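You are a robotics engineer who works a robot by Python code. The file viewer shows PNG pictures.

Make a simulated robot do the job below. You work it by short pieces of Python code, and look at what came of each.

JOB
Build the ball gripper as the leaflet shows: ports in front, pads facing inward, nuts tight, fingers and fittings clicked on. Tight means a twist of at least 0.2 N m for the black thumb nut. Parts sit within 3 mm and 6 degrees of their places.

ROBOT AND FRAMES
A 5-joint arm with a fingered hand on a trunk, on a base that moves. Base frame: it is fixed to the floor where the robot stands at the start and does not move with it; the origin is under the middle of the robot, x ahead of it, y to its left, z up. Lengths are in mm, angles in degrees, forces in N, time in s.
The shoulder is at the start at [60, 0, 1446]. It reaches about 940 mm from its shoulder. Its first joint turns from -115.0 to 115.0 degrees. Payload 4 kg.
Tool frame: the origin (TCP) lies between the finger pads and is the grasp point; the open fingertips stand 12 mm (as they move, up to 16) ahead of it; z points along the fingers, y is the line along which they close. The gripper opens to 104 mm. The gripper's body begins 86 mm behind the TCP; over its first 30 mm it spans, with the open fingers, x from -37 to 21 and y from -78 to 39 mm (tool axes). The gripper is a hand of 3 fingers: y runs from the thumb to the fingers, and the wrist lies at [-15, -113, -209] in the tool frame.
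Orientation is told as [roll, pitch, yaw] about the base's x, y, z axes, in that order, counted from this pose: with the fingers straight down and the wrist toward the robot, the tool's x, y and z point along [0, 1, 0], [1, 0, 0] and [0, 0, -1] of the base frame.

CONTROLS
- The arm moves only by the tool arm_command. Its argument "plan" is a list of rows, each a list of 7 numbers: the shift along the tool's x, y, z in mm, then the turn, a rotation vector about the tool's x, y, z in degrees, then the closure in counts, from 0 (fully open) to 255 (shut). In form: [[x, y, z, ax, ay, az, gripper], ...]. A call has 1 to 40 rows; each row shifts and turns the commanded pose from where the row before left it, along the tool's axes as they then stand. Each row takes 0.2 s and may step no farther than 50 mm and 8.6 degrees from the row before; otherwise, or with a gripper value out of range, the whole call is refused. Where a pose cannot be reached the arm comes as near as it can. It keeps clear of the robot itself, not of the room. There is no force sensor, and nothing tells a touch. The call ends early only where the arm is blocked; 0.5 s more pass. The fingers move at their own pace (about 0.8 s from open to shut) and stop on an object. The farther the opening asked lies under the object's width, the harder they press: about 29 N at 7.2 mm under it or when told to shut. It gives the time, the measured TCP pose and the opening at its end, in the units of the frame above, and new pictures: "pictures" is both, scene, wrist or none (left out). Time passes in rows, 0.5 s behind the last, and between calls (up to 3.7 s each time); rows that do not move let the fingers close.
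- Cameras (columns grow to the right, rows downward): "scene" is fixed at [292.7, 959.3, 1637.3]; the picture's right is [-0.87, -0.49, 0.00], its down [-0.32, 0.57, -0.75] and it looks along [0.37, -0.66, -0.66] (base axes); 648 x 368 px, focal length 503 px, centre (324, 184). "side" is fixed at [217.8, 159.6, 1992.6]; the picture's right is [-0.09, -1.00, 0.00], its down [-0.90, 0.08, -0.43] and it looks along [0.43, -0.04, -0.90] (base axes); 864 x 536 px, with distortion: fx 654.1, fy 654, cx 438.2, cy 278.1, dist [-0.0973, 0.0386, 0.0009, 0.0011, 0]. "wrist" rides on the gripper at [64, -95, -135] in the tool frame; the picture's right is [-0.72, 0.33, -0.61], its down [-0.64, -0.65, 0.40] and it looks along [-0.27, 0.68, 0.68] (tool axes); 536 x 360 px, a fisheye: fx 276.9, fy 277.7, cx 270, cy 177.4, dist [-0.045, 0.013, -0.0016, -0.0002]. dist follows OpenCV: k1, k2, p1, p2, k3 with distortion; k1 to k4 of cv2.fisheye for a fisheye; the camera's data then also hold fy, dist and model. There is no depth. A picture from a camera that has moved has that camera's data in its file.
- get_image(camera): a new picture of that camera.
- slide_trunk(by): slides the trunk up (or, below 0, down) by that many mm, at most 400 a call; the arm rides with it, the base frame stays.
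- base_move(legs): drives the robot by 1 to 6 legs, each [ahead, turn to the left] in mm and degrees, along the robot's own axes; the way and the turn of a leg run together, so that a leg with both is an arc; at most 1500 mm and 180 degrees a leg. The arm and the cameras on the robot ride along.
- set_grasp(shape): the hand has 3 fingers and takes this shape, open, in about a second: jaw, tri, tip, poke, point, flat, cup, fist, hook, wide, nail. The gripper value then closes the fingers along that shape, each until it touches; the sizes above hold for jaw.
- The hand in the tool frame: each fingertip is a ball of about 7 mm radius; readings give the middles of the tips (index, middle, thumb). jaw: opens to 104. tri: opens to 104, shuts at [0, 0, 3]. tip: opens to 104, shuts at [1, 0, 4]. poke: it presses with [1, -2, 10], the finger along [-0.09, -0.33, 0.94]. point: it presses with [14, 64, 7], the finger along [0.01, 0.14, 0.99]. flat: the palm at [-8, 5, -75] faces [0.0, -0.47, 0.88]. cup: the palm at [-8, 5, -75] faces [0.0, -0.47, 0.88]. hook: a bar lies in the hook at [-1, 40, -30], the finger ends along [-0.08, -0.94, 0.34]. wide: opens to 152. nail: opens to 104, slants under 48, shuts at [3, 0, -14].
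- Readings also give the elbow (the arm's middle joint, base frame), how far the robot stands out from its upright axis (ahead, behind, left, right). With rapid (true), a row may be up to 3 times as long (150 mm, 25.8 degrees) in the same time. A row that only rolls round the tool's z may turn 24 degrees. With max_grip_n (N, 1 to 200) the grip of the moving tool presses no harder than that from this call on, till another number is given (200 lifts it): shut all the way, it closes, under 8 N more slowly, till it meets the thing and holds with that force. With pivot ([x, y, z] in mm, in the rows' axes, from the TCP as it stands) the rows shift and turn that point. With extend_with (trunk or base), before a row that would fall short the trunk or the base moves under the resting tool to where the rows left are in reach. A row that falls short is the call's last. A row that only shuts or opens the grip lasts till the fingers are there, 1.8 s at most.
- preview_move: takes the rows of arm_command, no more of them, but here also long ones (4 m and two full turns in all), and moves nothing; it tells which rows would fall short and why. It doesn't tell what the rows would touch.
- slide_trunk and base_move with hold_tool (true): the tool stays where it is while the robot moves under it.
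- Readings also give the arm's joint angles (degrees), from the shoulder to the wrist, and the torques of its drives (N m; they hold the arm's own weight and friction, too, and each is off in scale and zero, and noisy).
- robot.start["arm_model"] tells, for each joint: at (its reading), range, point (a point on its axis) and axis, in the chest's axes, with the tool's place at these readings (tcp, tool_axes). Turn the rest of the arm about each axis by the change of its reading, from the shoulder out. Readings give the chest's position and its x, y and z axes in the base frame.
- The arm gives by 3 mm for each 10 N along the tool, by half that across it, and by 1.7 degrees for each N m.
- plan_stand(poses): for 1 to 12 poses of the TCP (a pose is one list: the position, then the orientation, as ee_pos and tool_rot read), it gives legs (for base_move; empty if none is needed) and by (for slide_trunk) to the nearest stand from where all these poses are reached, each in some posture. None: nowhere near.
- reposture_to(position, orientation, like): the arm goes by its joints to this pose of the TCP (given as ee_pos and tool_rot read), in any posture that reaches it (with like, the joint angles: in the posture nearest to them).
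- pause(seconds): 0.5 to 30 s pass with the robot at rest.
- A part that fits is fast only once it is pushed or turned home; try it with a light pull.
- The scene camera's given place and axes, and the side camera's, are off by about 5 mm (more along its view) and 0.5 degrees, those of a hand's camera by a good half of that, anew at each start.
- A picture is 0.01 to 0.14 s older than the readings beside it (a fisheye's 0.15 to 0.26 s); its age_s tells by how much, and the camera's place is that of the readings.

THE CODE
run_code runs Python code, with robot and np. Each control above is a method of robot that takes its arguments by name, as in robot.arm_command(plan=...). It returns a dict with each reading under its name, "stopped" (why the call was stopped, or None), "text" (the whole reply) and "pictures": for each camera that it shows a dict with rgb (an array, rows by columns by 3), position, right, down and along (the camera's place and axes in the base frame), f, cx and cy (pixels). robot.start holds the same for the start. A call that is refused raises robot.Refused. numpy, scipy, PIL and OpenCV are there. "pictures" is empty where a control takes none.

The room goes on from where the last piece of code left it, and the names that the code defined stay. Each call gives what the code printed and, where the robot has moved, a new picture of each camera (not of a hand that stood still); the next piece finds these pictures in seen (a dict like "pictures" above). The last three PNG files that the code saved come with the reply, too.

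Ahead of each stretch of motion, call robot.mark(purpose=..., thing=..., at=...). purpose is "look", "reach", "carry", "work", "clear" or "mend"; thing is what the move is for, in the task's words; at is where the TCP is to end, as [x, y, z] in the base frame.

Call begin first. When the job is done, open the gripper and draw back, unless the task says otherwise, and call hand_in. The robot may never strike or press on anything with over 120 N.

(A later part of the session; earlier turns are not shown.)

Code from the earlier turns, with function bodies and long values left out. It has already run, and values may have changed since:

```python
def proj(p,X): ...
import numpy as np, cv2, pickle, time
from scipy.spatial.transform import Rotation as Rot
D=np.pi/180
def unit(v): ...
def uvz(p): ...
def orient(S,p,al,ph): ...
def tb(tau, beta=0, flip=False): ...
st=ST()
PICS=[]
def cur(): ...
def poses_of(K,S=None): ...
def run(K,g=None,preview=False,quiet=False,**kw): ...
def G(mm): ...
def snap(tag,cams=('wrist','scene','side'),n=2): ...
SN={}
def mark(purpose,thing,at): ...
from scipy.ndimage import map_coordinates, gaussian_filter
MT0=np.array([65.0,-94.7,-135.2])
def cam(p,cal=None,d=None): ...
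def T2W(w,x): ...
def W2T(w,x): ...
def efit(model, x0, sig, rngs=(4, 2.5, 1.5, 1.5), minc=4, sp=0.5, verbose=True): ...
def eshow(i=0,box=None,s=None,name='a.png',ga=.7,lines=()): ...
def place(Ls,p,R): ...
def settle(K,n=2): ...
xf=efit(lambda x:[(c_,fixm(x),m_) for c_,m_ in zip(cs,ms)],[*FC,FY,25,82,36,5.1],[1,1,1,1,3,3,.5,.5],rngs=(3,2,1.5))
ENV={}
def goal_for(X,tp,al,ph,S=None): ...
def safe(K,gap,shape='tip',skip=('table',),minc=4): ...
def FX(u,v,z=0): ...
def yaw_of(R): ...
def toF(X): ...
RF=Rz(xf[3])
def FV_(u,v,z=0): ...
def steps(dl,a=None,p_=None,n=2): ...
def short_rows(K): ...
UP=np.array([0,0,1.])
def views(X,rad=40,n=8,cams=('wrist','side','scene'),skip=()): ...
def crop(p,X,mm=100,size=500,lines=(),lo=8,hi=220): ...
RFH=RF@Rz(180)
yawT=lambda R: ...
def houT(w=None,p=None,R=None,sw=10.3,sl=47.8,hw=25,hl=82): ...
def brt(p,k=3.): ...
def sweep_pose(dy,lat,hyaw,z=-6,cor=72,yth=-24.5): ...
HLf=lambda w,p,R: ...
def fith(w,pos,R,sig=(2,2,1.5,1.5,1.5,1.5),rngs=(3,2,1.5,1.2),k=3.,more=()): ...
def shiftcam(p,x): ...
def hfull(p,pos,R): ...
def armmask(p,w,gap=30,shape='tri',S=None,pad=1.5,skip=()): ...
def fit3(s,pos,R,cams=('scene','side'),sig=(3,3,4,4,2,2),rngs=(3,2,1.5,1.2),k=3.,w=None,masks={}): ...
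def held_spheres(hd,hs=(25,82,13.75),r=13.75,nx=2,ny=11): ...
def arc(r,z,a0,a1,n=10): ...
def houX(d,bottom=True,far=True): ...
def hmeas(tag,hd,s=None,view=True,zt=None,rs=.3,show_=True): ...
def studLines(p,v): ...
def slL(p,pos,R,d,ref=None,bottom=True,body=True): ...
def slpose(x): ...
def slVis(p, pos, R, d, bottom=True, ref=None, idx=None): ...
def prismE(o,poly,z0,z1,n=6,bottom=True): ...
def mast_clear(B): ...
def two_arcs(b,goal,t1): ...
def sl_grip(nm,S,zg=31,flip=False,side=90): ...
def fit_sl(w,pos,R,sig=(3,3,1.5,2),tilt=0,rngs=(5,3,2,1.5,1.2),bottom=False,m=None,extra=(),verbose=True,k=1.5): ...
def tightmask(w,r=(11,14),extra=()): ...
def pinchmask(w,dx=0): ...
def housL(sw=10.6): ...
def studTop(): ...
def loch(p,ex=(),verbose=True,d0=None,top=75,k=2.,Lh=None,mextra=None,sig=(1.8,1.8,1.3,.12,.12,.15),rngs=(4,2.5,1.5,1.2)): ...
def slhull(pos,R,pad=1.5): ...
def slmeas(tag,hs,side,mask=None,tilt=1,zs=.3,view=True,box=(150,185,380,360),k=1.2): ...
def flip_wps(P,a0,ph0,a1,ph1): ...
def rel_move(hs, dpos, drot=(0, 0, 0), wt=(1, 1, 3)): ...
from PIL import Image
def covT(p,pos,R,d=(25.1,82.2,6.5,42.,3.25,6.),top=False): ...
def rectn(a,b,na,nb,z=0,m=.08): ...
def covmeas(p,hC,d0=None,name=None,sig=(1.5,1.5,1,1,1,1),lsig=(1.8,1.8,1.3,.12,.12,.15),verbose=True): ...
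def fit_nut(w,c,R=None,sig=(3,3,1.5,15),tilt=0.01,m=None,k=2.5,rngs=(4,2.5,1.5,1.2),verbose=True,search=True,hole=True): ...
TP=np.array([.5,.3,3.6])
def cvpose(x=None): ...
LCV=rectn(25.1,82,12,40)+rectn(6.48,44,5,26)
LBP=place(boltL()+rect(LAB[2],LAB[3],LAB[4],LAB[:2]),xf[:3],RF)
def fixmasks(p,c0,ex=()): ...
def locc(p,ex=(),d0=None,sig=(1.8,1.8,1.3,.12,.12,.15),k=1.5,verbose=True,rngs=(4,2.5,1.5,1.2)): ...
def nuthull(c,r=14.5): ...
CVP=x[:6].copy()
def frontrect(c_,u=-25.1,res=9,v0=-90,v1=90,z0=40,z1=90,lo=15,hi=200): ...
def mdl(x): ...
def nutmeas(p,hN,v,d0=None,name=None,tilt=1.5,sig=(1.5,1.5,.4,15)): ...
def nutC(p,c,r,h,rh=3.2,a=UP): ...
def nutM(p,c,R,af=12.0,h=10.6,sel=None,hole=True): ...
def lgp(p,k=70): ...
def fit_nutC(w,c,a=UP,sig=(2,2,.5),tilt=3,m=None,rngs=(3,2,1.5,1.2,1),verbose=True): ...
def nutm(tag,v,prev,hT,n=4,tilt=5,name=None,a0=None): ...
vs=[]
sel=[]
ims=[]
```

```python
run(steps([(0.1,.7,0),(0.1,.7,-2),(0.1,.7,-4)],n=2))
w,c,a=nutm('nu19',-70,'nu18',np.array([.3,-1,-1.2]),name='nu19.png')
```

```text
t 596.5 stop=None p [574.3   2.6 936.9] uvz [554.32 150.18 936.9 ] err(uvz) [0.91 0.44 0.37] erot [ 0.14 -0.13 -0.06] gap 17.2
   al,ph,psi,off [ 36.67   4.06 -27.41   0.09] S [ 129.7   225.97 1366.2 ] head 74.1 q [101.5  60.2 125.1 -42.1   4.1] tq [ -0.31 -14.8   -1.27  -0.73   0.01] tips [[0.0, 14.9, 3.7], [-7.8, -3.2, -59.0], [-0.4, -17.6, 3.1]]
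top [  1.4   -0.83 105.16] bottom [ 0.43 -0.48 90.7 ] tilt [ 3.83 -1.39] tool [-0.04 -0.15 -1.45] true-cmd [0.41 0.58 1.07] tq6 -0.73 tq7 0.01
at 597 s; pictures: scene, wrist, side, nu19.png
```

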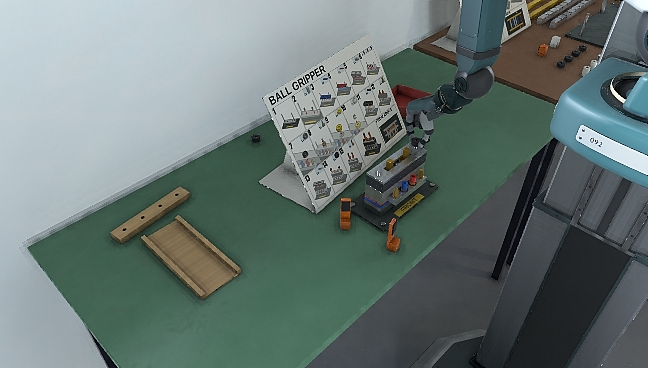

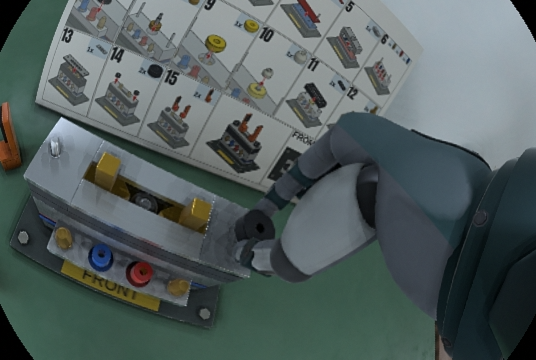

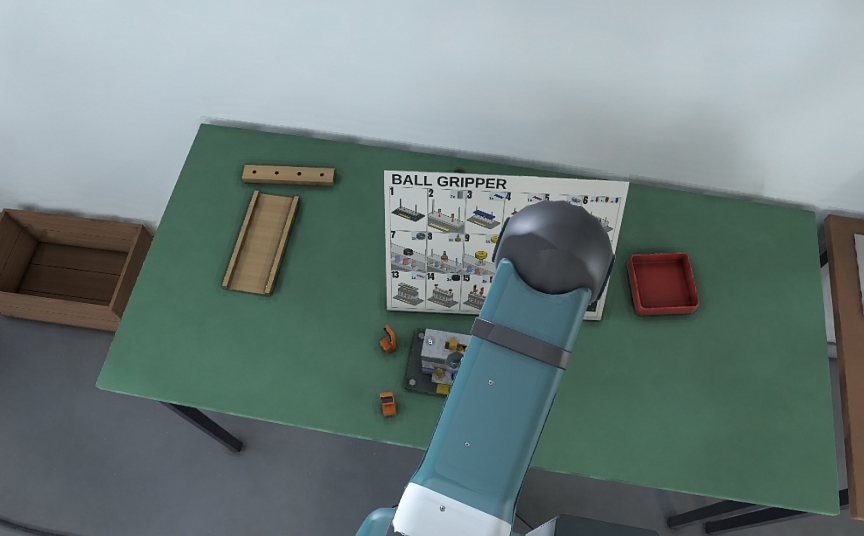

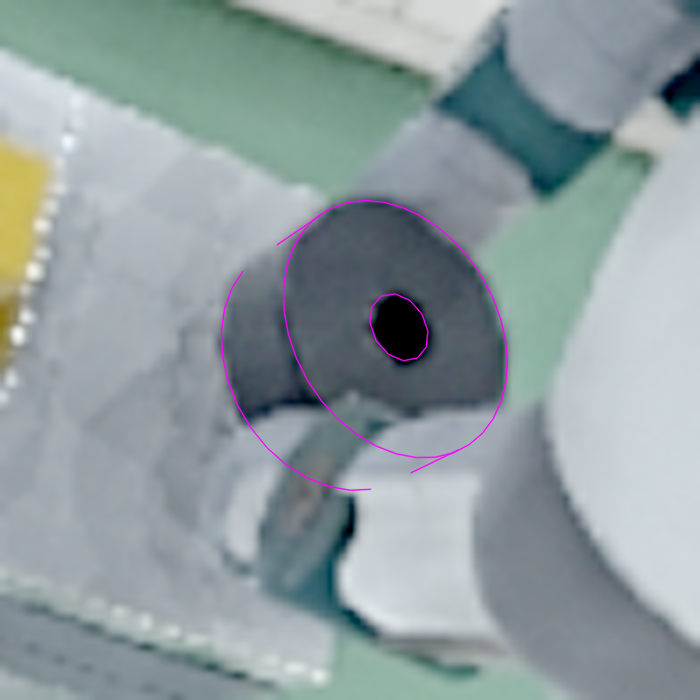

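```python
run(steps([(-.7,0,-1.5),(-.7,0,-3),(-.7,0,-4.5)],n=2))
w,c,a=nutm('nu20',-70,'nu19',np.array([.2,-.5,-1.3]),name='nu20.png')
```

```text
t 597.6 stop=None p [572.3   1.8 930.6] uvz [552.59 148.9  930.6 ] err(uvz) [-0.12 -0.85 -1.43] erot [ 0.02 -0.2  -0.14] gap 16.3
   al,ph,psi,off [ 36.77   3.93 -27.59   0.06] S [ 129.82  225.9  1366.21] head 74.1 q [101.6  61.2 124.8 -42.7   4. ] tq [ -0.71 -15.03  -1.26  -0.76   0.07] tips [[1.0, 13.8, 4.8], [-7.8, -3.2, -59.0], [-0.4, -17.4, 2.8]]
top [ 0.18 -0.05 99.68] bottom [-0.44 -0.22 85.19] tilt [2.45 0.66] tool [ 0.89 -0.09 -1.15] true-cmd [-0.43  0.46  0.35] tq6 -0.76 tq7 0.07
at 598 s; pictures: scene, wrist, side, nu20.png
```

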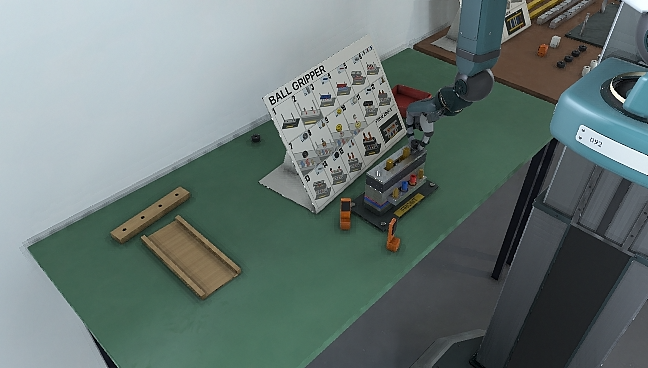

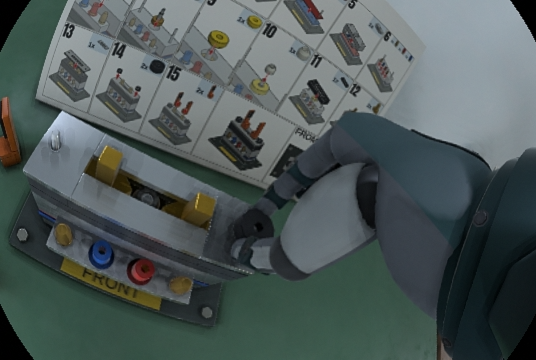

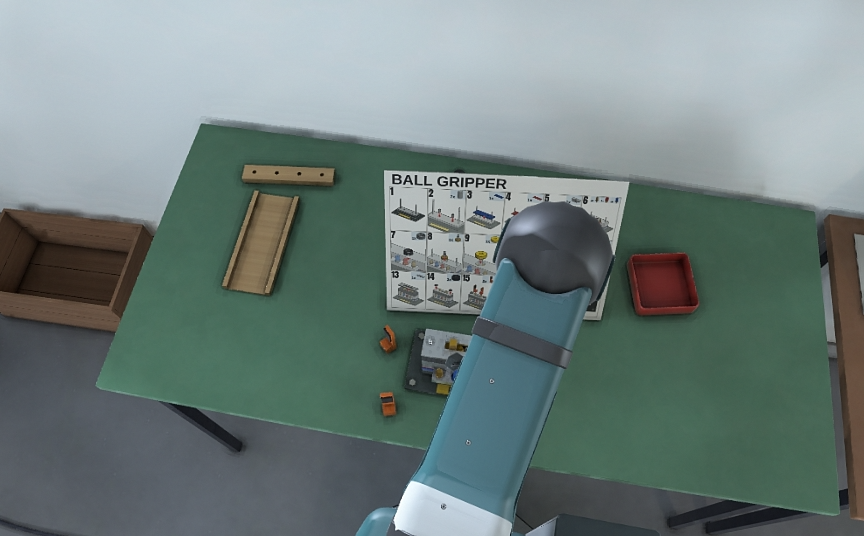

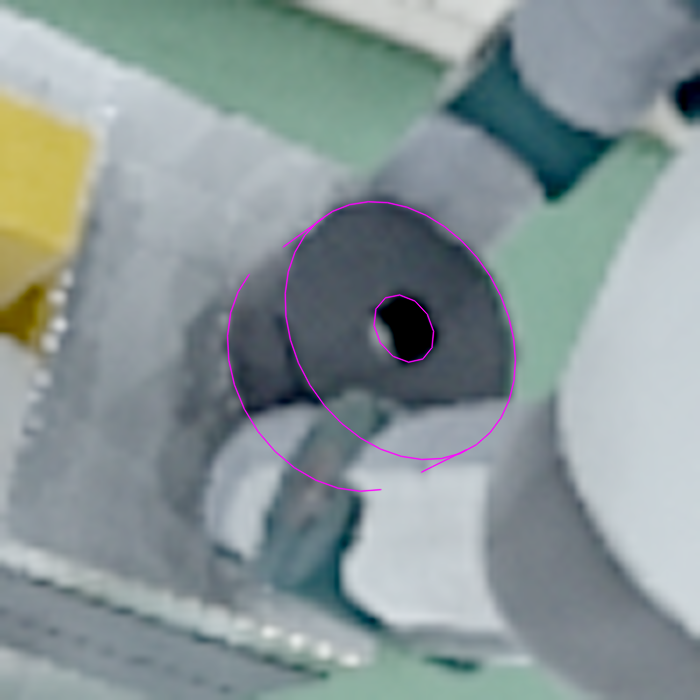

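```python
HELD=None
mark('work','grey slotted cover',FX(0,-70,92))
k=cur()
run(np.vstack([[k]*2,steps([(0,0,-3),(0,0,-5.5),(0,0,-7)],n=1)]),g=G(32))
def covfit(p,d0,ex=(),verbose=True):
    p.pop('d',None); ms=fixmasks(p,cam(p,None,d0),ex); pb=brt(p,1.5)
    x=efit(lambda x:[(cam(pb,None,x[6:]),place(LCV,*cvpose(x[:6])),ms[0]),(cam(pb,None,x[6:]),LBP,ms[1])],np.r_[CVP,d0],np.r_[.4,.4,1.,1,.4,.4,[1.8,1.8,1.3,.12,.12,.15]],minc=3,verbose=False)
    p['d']=x[6:]; cp_,cR_=cvpose(x[:6])
    if verbose: print('cover',x[:6],'holes',[toF(cp_+cR_@[0,v,-6]) for v in (70,-70)])
    return x[:6]
p=snap('nu21',('wrist',),n=4)['wrist']; covfit(p,SN['nu20']['wrist']['d'],[nuthull(FX(0,-70,97))]); w=cam(p)
c,a=fit_nutC(w,FX(0,-70,97.5),sig=(.4,.4,3),tilt=3); print('TCP F',toF(w['tp']))
Image.fromarray(np.vstack([frontrect(w),np.hstack([crop(w,c-[0,0,8],34,810,lines=fit_nutC.L,lo=10,hi=180)]*2)])).save('nu21.png')
```

```text
t 599.8 stop=None p [572.8   1.2 925.8] uvz [553.23 148.45 925.8 ] err(uvz) [ 0.52 -1.3   0.77] erot [ 0.02 -0.2  -0.14] gap 34.0
   al,ph,psi,off [ 36.77   3.9  -27.63   0.08] S [ 129.63  225.84 1366.21] head 74.1 q [101.6  62.3 124.2 -43.2   4. ] tq [ -0.6  -14.35  -0.89  -0.21   0.05] tips [[-0.4, 24.1, 2.6], [-7.9, -3.8, -48.2], [0.0, -23.7, 3.3]]
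cover [-1.41 -0.29  1.33 -0.74 -1.13 -0.29] holes [array([-0.93, 69.62, 74.93]), array([ -1.66, -70.37,  76.73])]
nutC top F [  0.57 -69.11  99.93] tilt [2.64 4.85 0.  ] tool [ 2.13 -0.77 -7.15] sd [0.21 0.3  0.45 0.85 1.06] n 55
TCP F [  0.73 -71.08  92.69]
at 600 s; pictures: scene, wrist, side, nu21.png
```

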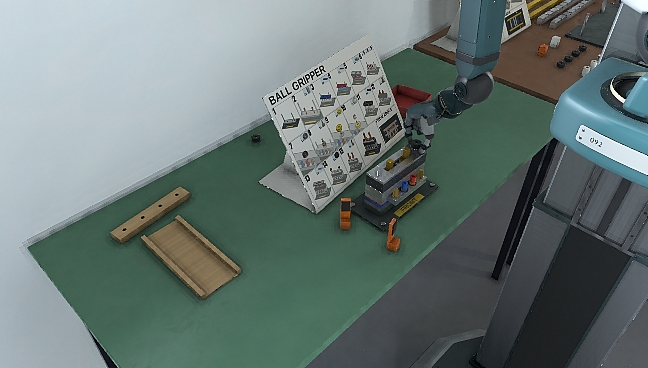

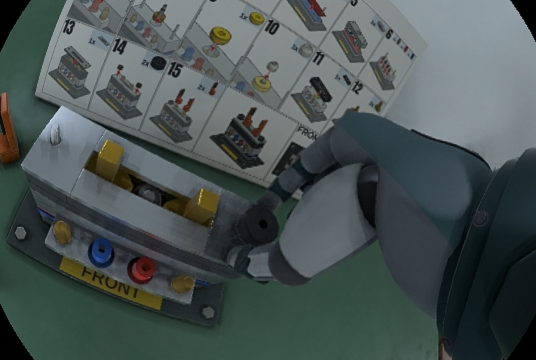

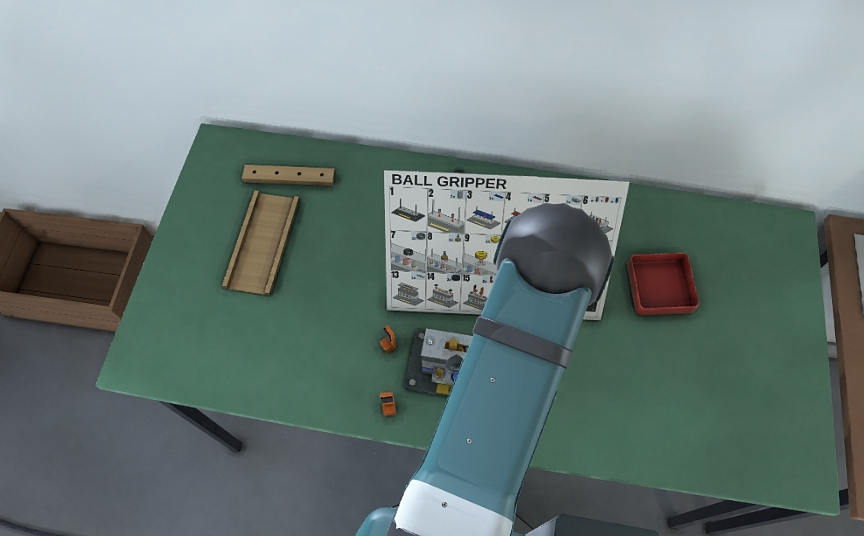

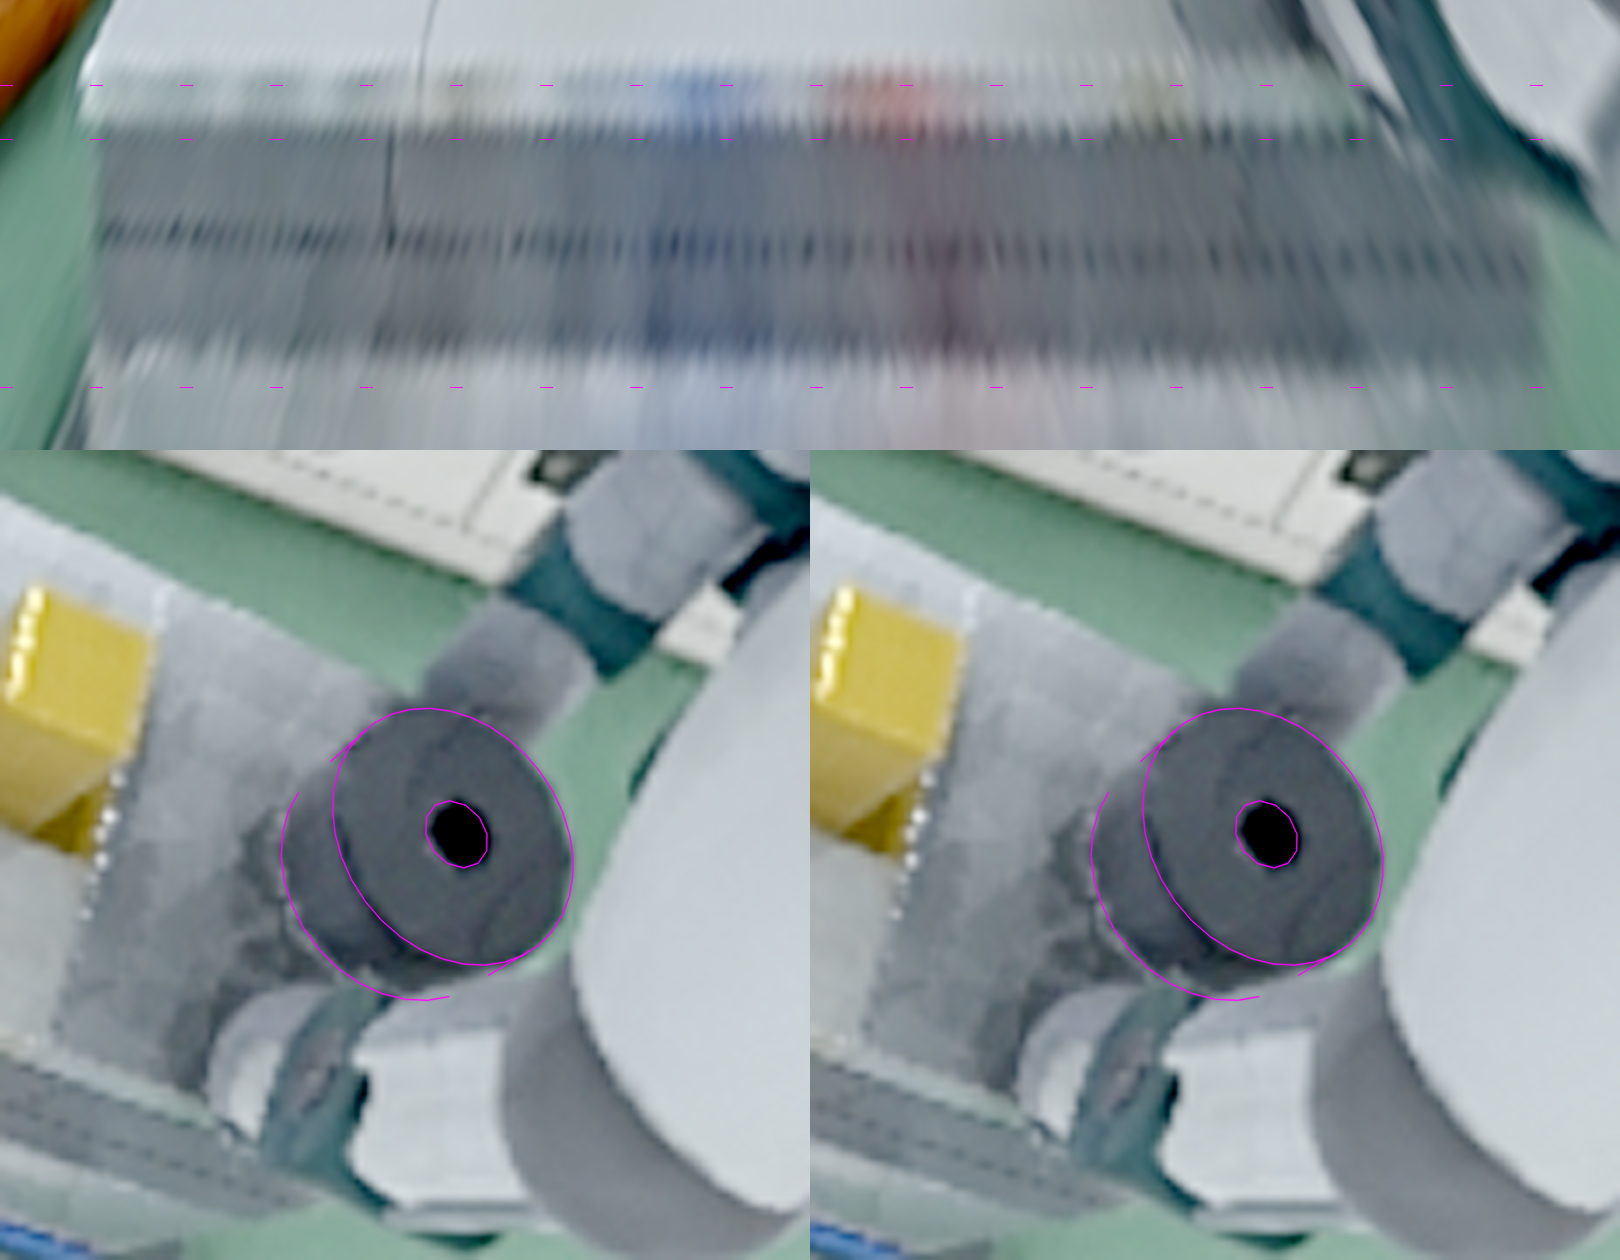

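```python
s=snap('nu22',('scene',),n=8)
def seam(c_,v0=-78,v1=78,n=13,u=-25.1):
    out=[]
    for v in np.linspace(v1,v0,n):
        zs=np.arange(92,36,-.25); vv=v+np.linspace(-6,6,13); V,Z=np.meshgrid(vv,zs)
        P=xf[:3]+np.c_[np.full(V.size,u),V.ravel(),Z.ravel()]@RF.T; q=proj(c_,P)
        I=map_coordinates(np.asarray(c_['rgb'],np.float32).mean(2),[q[:,1],q[:,0]],order=1).reshape(V.shape).mean(1)
        mid=np.median(I[(zs<68)&(zs>54)]); 
        def cross(za,zb,sg):
            d=sg*np.gradient(I); k=(zs<za)&(zs>zb); d=np.where(k,d,0); j=d.argmax(); w_=np.maximum(d-.5*d[j],0)*(np.abs(np.arange(len(d))-j)<12); return (w_*zs).sum()/w_.sum()
        out.append((v,cross(79,68,-1),cross(54,42,1)))
    return np.array(out)
np.set_printoptions(linewidth=200)
for tag in ('cv1','cv16','nu1','nu4','nu22'):
    o=seam(cam(SN[tag]['scene']),-72,72); print(tag,'top',o[:,1].round(1),'\n     bot',o[:,2].round(1))
print(Rot.from_matrix(RFH@RF.T).as_rotvec()/D)
Image.fromarray(np.vstack([frontrect(cam(SN[t_]['scene'])) for t_ in('nu1','nu4','nu22')])).save('nu22.png')
```

```text
code402:10: RuntimeWarning: invalid value encountered in scalar divide
  d=sg*np.gradient(I); k=(zs<za)&(zs>zb); d=np.where(k,d,0); j=d.argmax(); w_=np.maximum(d-.5*d[j],0)*(np.abs(np.arange(len(d))-j)<12); return (w_*zs).sum()/w_.sum()
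cv1 top [70.2 68.5 68.4  nan 68.5  nan 70.4 70.6 68.4 77.6 68.3 68.4 78.6] 
     bot [48.6 48.2 48.4 48.4 48.1 48.  47.8 47.6 47.6 47.7 47.  47.3 47.1]
cv16 top [74.2 74.1 74.5 74.8 74.7 75.3 74.7 77.5 76.6 76.4 77.2 75.6 76.2] 
     bot [48.5 47.9 48.3 48.3 48.1 48.  47.9 47.4 47.4 47.8 47.1 47.3 47.1]
nu1 top [74.2 74.1 74.7 74.7 74.7 75.3 74.7 77.6 77.5 76.4 77.2 75.8 76.3] 
     bot [48.3 47.9 48.4 48.4 48.1 48.  47.9 47.4 47.3 47.8 47.1 47.4 47. ]
nu4 top [74.2 74.1 74.8 74.8 74.9 75.4 74.8 76.  75.9 76.  77.1 75.6 76.4] 
     bot [48.5 48.2 48.4 48.3 48.1 48.  47.9 47.4 47.4 47.8 47.1 47.4 47.1]
nu22 top [73.8 74.  78.2 74.2 73.8 73.9 74.4 73.5 73.8 74.5 74.2 74.3 73.1] 
     bot [48.4 48.  48.4 48.3 47.8 47.9 48.  47.5 47.5 47.6 46.9 47.3 47. ]
[  0.   0. 180.]
at 600 s; pictures: nu22.png
```

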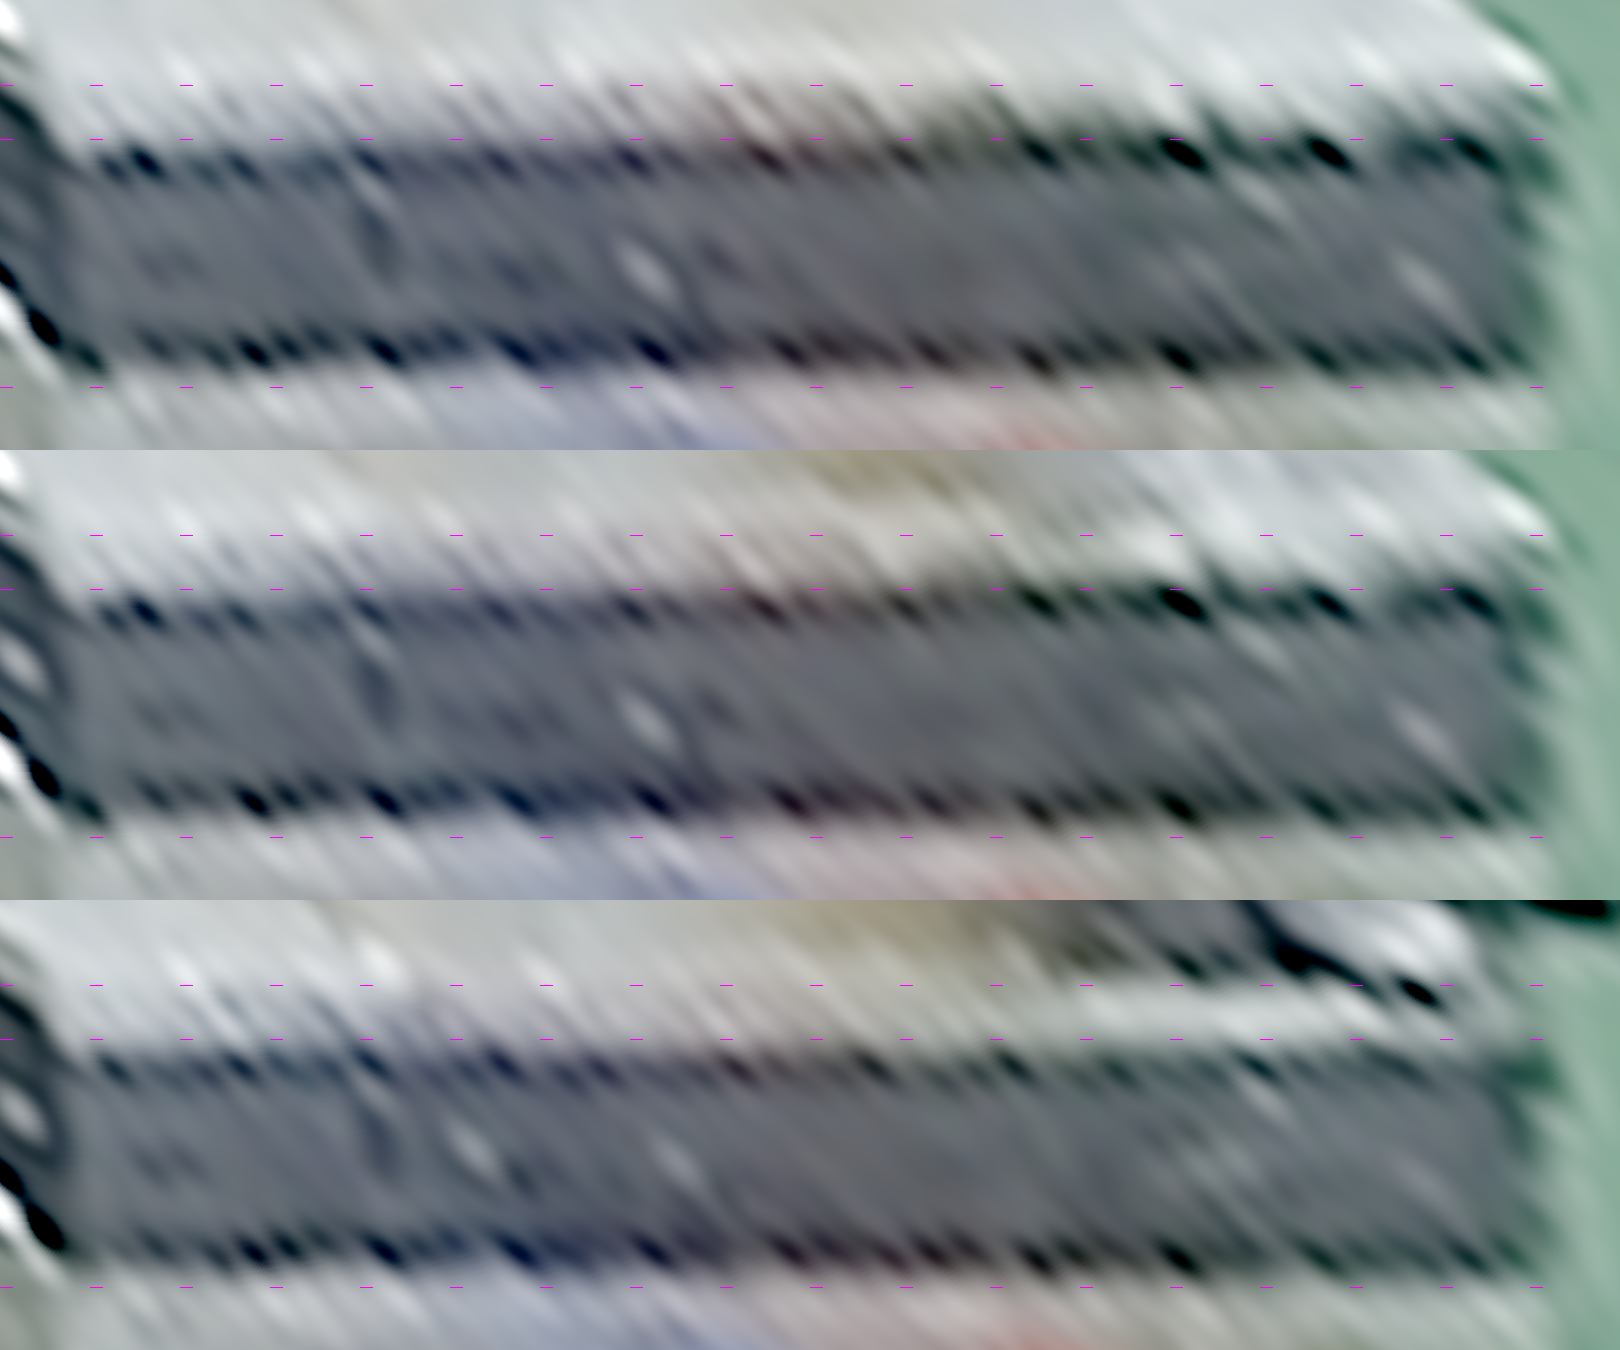

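```python
CVP=np.array([-.2,-.2,0.1,0,0,-.1])
p=SN['nu21']['wrist']; x=covfit(p,SN['nu20']['wrist']['d'],[nuthull(FX(0,-70,99))])
ENV.pop('studR',None)
def tpose(X,tau,beta=0):
    a,p_=tb(tau,beta); return np.r_[goal_for(X,TP,a,p_),a,p_]
def stroke(X0,X1,t0,t1,b0=0,b1=None,w=8.2,ease=True):
    b1=b0 if b1 is None else b1; f_=np.linspace(0,1,61)
    Kd=np.array([tpose(X0+(X1-X0)*f,t0+(t1-t0)*f,b0+(b1-b0)*f) for f in f_])
    Rs=Rot.from_matrix([R_ for _,R_ in poses_of(Kd)]); s=np.r_[0,np.cumsum((Rs[:-1].inv()*Rs[1:]).magnitude()/D/w+1e-9)]; T=s[-1]
    n=max(1,int(np.ceil(T))); wt=np.ones(n)
    if ease and T>1:
        while True:
            wt=np.ones(n); wt[0]=.6; wt[-1]=.5
            if wt.sum()>=T: break
            n+=1
    ss=np.cumsum(wt)/wt.sum()*T; fs=np.interp(ss,s,f_)
    return np.array([tpose(X0+(X1-X0)*f,t0+(t1-t0)*f,b0+(b1-b0)*f) for f in fs])
X=FX(0,-70,94.5)
for t_,b_ in [(30,0),(40,0),(45,0),(50,0),(45,6),(45,10)]:
    K=stroke(X,X,t_,-t_,b_); P=poses_of(np.vstack([tpose(X,t_,b_),K])); ys=[yaw_of(R_) for _,R_ in P]
    yy=[np.degrees(np.arctan2(R_[1,1],R_[0,1])) for _,R_ in P]
    print(t_,b_,'turn',round(yy[0]-yy[-1],1),len(K)); safe(np.vstack([tpose(X,t_,b_),K]),36,'tip',skip=('table',),minc=-9)
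```

```text
cover [-1.29 -0.51  1.16 -0.44 -1.06 -0.17] holes [array([-0.97, 69.44, 75.12]), array([ -1.39, -70.55,  76.2 ])]
30 0 turn -74.0 13
clear [(4.4, 'stack', 'thumb', 0), (8.2, 'postR', 'thumb', 0), (38.0, 'silRp', 'thumb', 3), (49.6, 'redp', 'thumb', 0)] reach 387 n 14 OK (array([ 97.,  61., 125., -62., -44.]), array([104.,  68., 128., -43.,  44.]))
40 0 turn -89.0 16
clear [(4.4, 'stack', 'thumb', 0), (4.8, 'postR', 'thumb', 0), (38.0, 'silRp', 'thumb', 4), (44.0, 'postL', 'index', 16)] reach 387 n 17 OK (array([ 96.,  61., 125., -73., -54.]), array([104.,  74., 128., -43.,  54.]))
45 0 turn -94.9 18
clear [(2.3, 'postR', 'index', 18), (4.4, 'stack', 'thumb', 0), (38.0, 'silRp', 'thumb', 5), (39.6, 'postL', 'index', 18)] reach 387 n 19 OK (array([ 96.,  61., 125., -79., -59.]), array([104.,  77., 128., -43.,  59.]))
50 0 turn -99.8 19
clear [(-0.3, 'postR', 'index', 19), (4.4, 'stack', 'thumb', 0), (35.1, 'postL', 'index', 19), (38.0, 'silRp', 'thumb', 6)] reach 387 n 20 OK (array([ 96.,  61., 125., -84., -63.]), array([104.,  80., 128., -43.,  63.]))
45 6 turn -101.6 19
clear [(-0.1, 'postR', 'index', 19), (2.0, 'stack', 'index', 7), (35.5, 'postL', 'index', 19), (40.7, 'silRp', 'thumb', 6)] reach 401 n 20 OK (array([ 95.,  59., 122., -73., -64.]), array([104.,  74., 128., -33.,  64.]))
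45 10 turn -106.8 20
clear [(-2.2, 'postR', 'index', 20), (0.3, 'stack', 'index', 8), (32.6, 'postL', 'index', 20), (42.5, 'silRp', 'thumb', 7)] reach 411 n 21 OK (array([ 95.,  58., 120., -69., -68.]), array([104.,  73., 128., -26.,  68.]))
at 600 s; pictures: none, as the robot has not moved
```

```python
for t_ in (40,0,-40):
    k=tpose(X,t_); R_=orient(st.S,k[:3],k[3],k[4])[0]
    print(t_,k[3:],'y',uvz(R_[:,1]),'z',uvz(R_[:,2]),'yaw(table)',np.degrees(np.arctan2(*uvz(R_[:,1])[[1,0]])),'cam',toF(k[:3]+R_@MT0))
print(cur())
```

```text
40 [52.28 54.35] y [ 0.56 -0.83  0.  ] z [ 0.53  0.36 -0.77] yaw(table) -55.753792205612946 cam [-86.33 -13.82 242.29]
0 [37. -0.] y [ 0.98 -0.21 -0.  ] z [-0.  0. -1.] yaw(table) -12.121157038435731 cam [-79.28  13.06 233.3 ]
-40 [ 52.28 -54.35] y [0.84 0.55 0.  ] z [ 0.35 -0.54 -0.77] yaw(table) 33.25044645217468 cam [-155.41   -6.05  159.37]
[572.64   2.59 925.03  36.58   3.92]
at 600 s; pictures: none, as the robot has not moved
```

```python
SR=np.array([0.1,-70.3]); BIAS=np.array([0,.5,.5])
def NX(z,s=SR): return FX(s[0]-BIAS[0],s[1]-BIAS[1],z-BIAS[2])
mark('work','black thumb nut',FX(0,-70,98))
k=cur(); K0=np.r_[k[:3]+[0,0,4],k[3:]]
K=np.vstack([K0,settle(stroke(NX(94),NX(94.5),2.4,-40),1)])
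if safe(K,35,'tip',minc=1) and not short_rows(K)[0]:
    run(K,g=G(34))
    s=snap('nu23',('wrist','scene'),n=4); w=cam(s['wrist'])
    c,a=fit_nutC(w,FX(0,-70,99.7),sig=(1.5,1.5,1.5),tilt=4)
    Image.fromarray(crop(w,c-[0,0,8],40,900,lines=fit_nutC.L,lo=10,hi=180)).save('nu23.png')
```

```text
clear [(1.5, 'stack', 'index', 0), (5.1, 'postR', 'index', 9), (36.6, 'silRp', 'thumb', 0), (44.5, 'postL', 'index', 9)] reach 390 n 11 OK (array([ 96.,  61., 124., -70., -54.]), array([102.,  69., 128., -43.,   4.]))
t 602.3 stop=None p [572.4   4.6 930.5] uvz [551.97 151.63 930.5 ] err(uvz) [ 0.91 -0.12 -0.46] erot [-0.08 -0.05  0.05] gap 32.8
   al,ph,psi,off [ 52.35 -54.45 -22.23   0.01] S [ 129.7   225.97 1366.2 ] head 74.1 q [ 96.3  69.4 127.9 -69.7 -54.4] tq [ -0.44 -14.42   0.05  -0.71   0.09] tips [[0.2, 24.6, 4.3], [-7.9, -3.8, -48.2], [-0.1, -25.4, 2.9]]
nutC top F [ -2.05 -69.28  99.24] tilt [ 1.36 -0.98  0.  ] tool [-0.83 -1.37 -2.73] sd [0.82 0.55 0.38 0.51 0.49] n 61
at 602 s; pictures: scene, wrist, side, nu23.png
```

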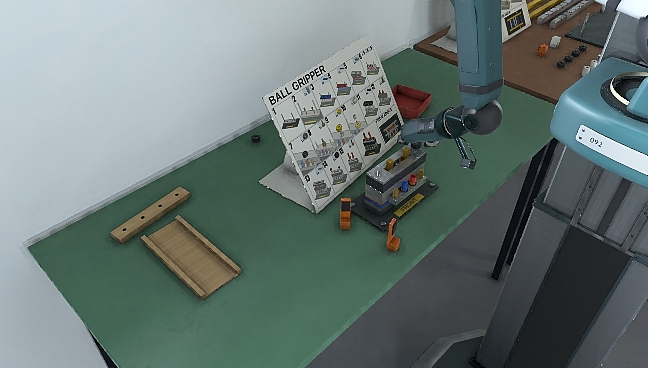

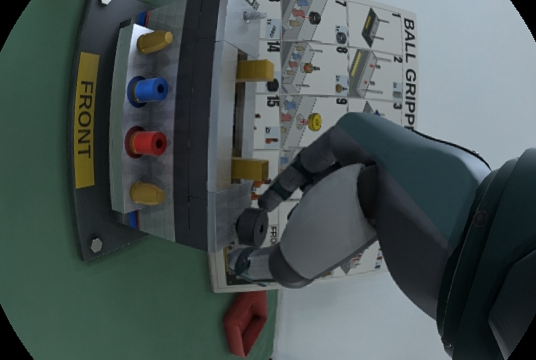

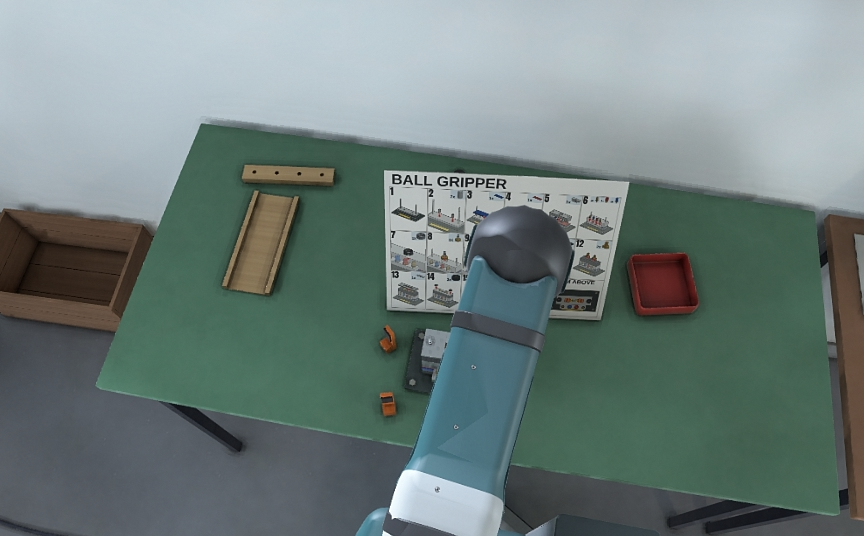

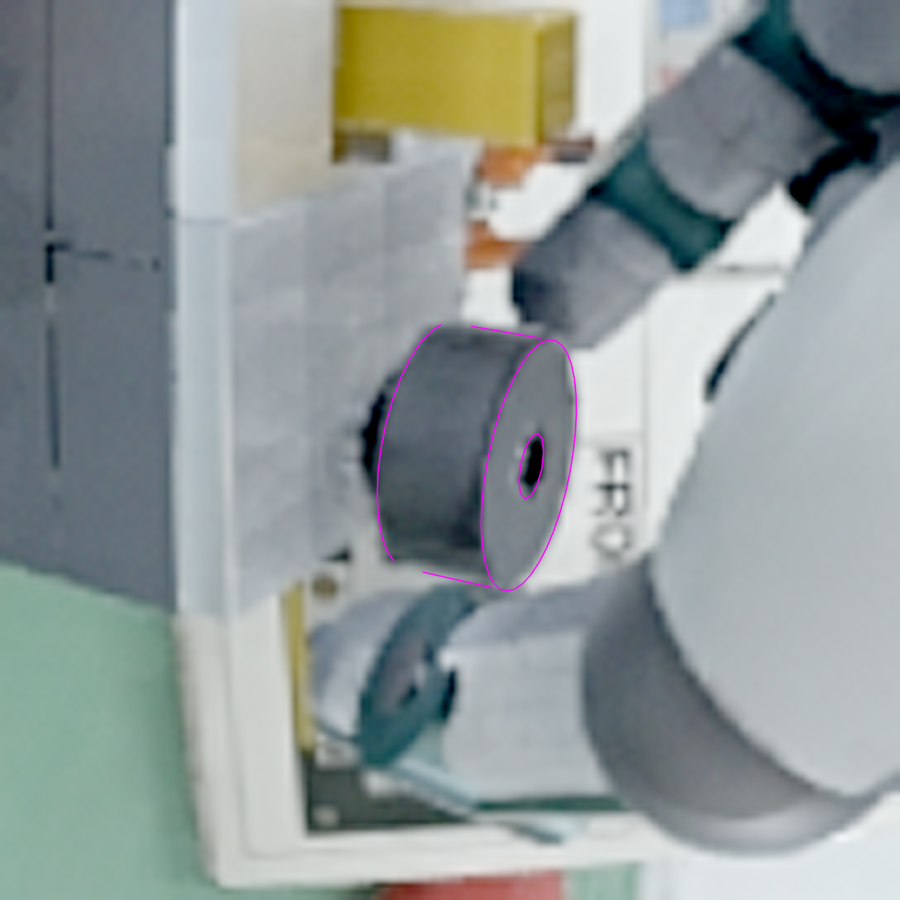

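```python
CVP=np.array([-.1,-.2,0,0,0,0.])
def nutz(p,v,z0,d0=None,name=None,ex=(),verbose=True,s0=None):
    s0=(SR if v<0 else SLs) if s0 is None else s0
    d0=np.r_[FV_(0,.8,.4),0,0,0] if d0 is None else d0
    w=locc(p,[nuthull(FX(0,v,z0),15)]+list(ex),d0=d0,verbose=False,sig=(1.5,1.5,1.3,.1,.1,.12))
    iml=eshow(0,name=None,s=2,box=(40,0,340,350)) if name else None; nl=efit.dat[0][2].sum()
    c,a=fit_nutC(w,FX(*s0,z0),sig=(.35,.35,2),tilt=2,verbose=False)
    if verbose: print('nut top',toF(c)-[0,v,0],'sd',efit.sd[:3].round(2),'tilt',(RF.T@a/D)[:2],'tool',W2T(w,c),'pinch F',toF(T2W(w,TP))-[0,v,0],'true-cmd',toF(w['tp'])-toF(w['cp']),'nl',nl)
    if name: Image.fromarray(np.hstack([iml,crop(w,c-[0,0,8],30,700,lines=fit_nutC.L,lo=10,hi=180)])).save(name)
    return w,c
SLs=np.array([0.,70.])
w,c=nutz(SN['nu23']['wrist'],-70,99.3,name='nu24.png')
```

```text
nut top [-0.08 -0.63 99.47] sd [0.29 0.21 0.14] tilt [ 0.74 -0.74] tool [-2.34  1.47  0.69] pinch F [-1.22 -1.01 95.42] true-cmd [-1.32 -0.21  1.42] nl 105
at 602 s; pictures: nu24.png
```

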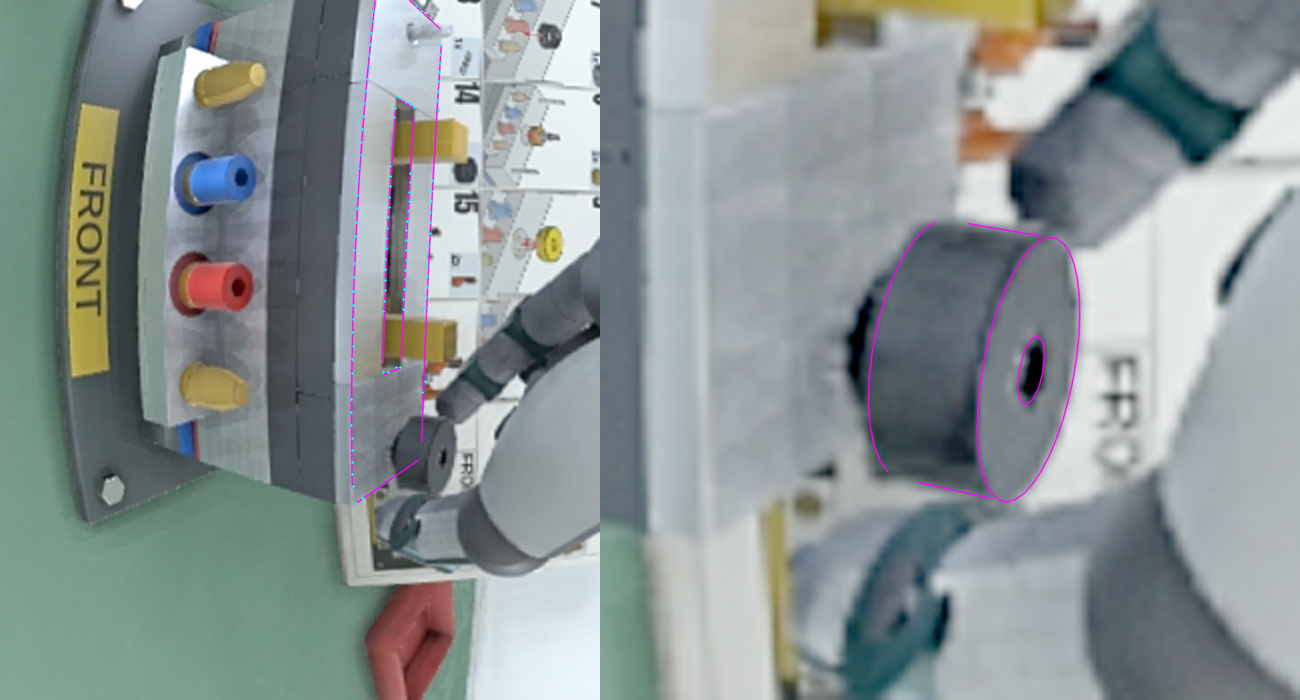

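```python
BIAS=np.array([-.7,0,.9])
k0=tpose(NX(94.3),-40)
run(np.array([k0]*3),g=255,max_grip_n=12)
K=settle(stroke(NX(92.8),NX(92.5),-40,40),1)
run(K)
s=snap('nu25',('wrist','scene'),n=4); w,c=nutz(s['wrist'],-70,99,name='nu25.png')
```

```text
t 603.4 stop=None p [574.3   5.2 930.3] uvz [553.65 152.7  930.3 ] err(uvz) [ 1.9   0.45 -0.06] erot [-0.08 -0.05  0.09] gap 20.8
   al,ph,psi,off [ 52.35 -54.36 -21.99  -0.11] S [ 129.85  225.8  1366.21] head 74.1 q [ 96.1  69.4 127.8 -69.5 -54.3] tq [ -0.26 -13.75  -0.02  -0.67   0.07] tips [[1.4, 14.5, 3.9], [-8.0, -4.3, -48.7], [0.3, -19.5, 3.7]]
t 607.0 stop=None p [569.8   1.7 929. ] uvz [550.2  148.16 929.  ] err(uvz) [-0.46 -1.37  1.08] erot [0.   0.   0.17] gap 19.9
   al,ph,psi,off [ 52.28  54.03 -30.56   0.41] S [ 131.1   224.99 1367.62] head 74.1 q [104.3  74.  126.8 -73.1  54.2] tq [ -1.31 -12.9    1.04  -0.12   0.  ] tips [[-0.7, 15.6, 4.4], [-8.1, -2.4, -58.8], [0.9, -18.5, 1.9]]
nut top [-1.24 -2.05 99.41] sd [0.23 0.23 0.42] tilt [-2.7  -2.51] tool [ 3.8   0.74 -1.2 ] pinch F [-1.06 -1.4  93.6 ] true-cmd [-1.84 -1.1   2.02] nl 110
at 607 s; pictures: scene, wrist, side, nu25.png
```

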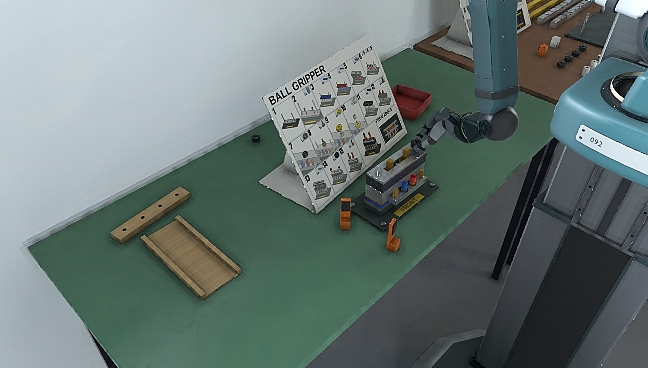

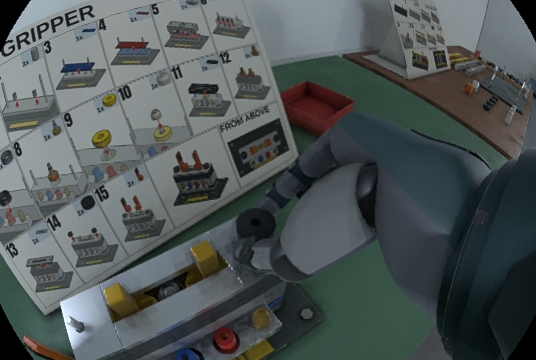

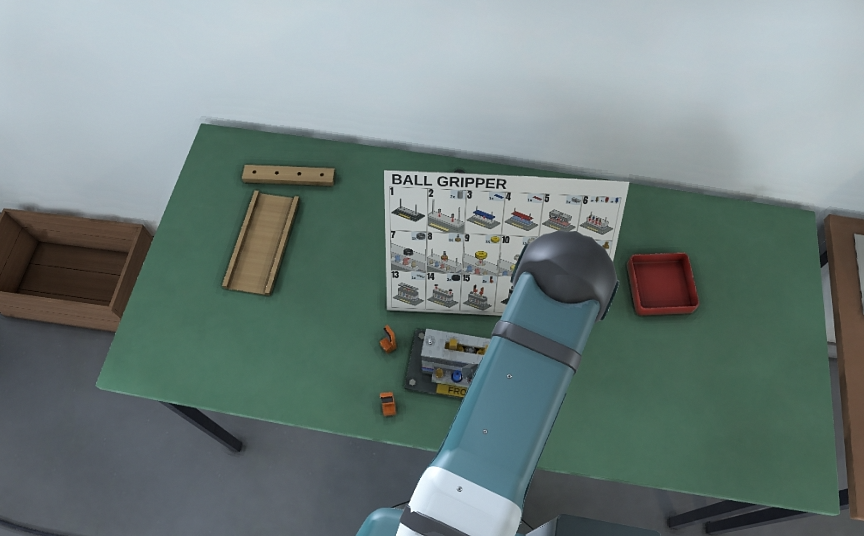

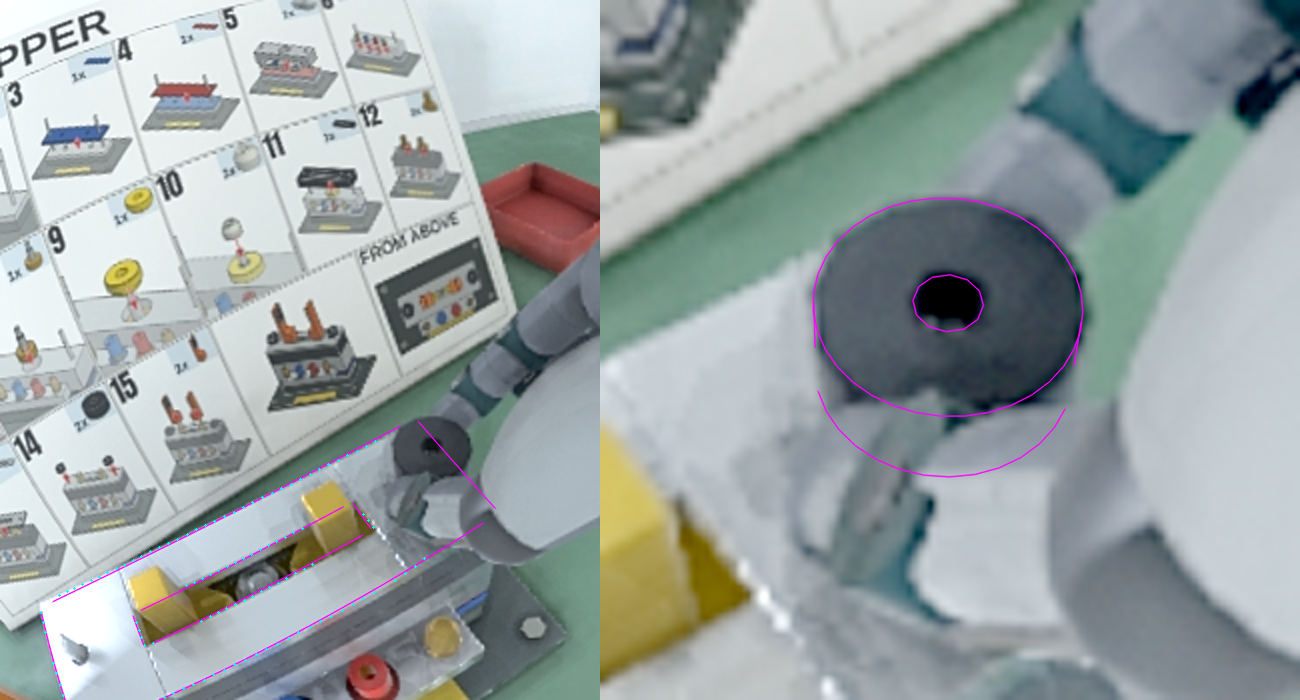

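```python
k=cur()
K=np.vstack([[k]*1,settle(stroke(NX(93.3),NX(94.2),40,-40),1)])
run(K,g=G(34))
s=snap('nu26',('wrist',),n=5); w,c=nutz(s['wrist'],-70,99,name='nu26.png',d0=SN['nu23']['wrist']['d'])
```

```text
t 610.7 stop=None p [572.9   6.5 931.3] uvz [551.97 153.59 931.3 ] err(uvz) [0.21 1.35 1.04] erot [-0.05  0.08  0.09] gap 35.6
   al,ph,psi,off [ 52.2  -54.36 -21.9   -0.09] S [ 131.35  225.58 1367.6 ] head 74.1 q [ 96.1  69.5 127.7 -69.5 -54.5] tq [ -0.53 -14.5   -0.03  -0.86   0.07] tips [[0.2, 23.7, 3.8], [-9.9, -3.6, -47.4], [-0.3, -24.7, 2.6]]
nut top [-0.04 -0.43 99.39] sd [0.29 0.21 0.15] tilt [ 0.56 -0.81] tool [-2.59 -0.47  1.14] pinch F [ 0.16  0.7  95.53] true-cmd [-0.62  0.97  2.25] nl 108
at 611 s; pictures: scene, wrist, side, nu26.png
```

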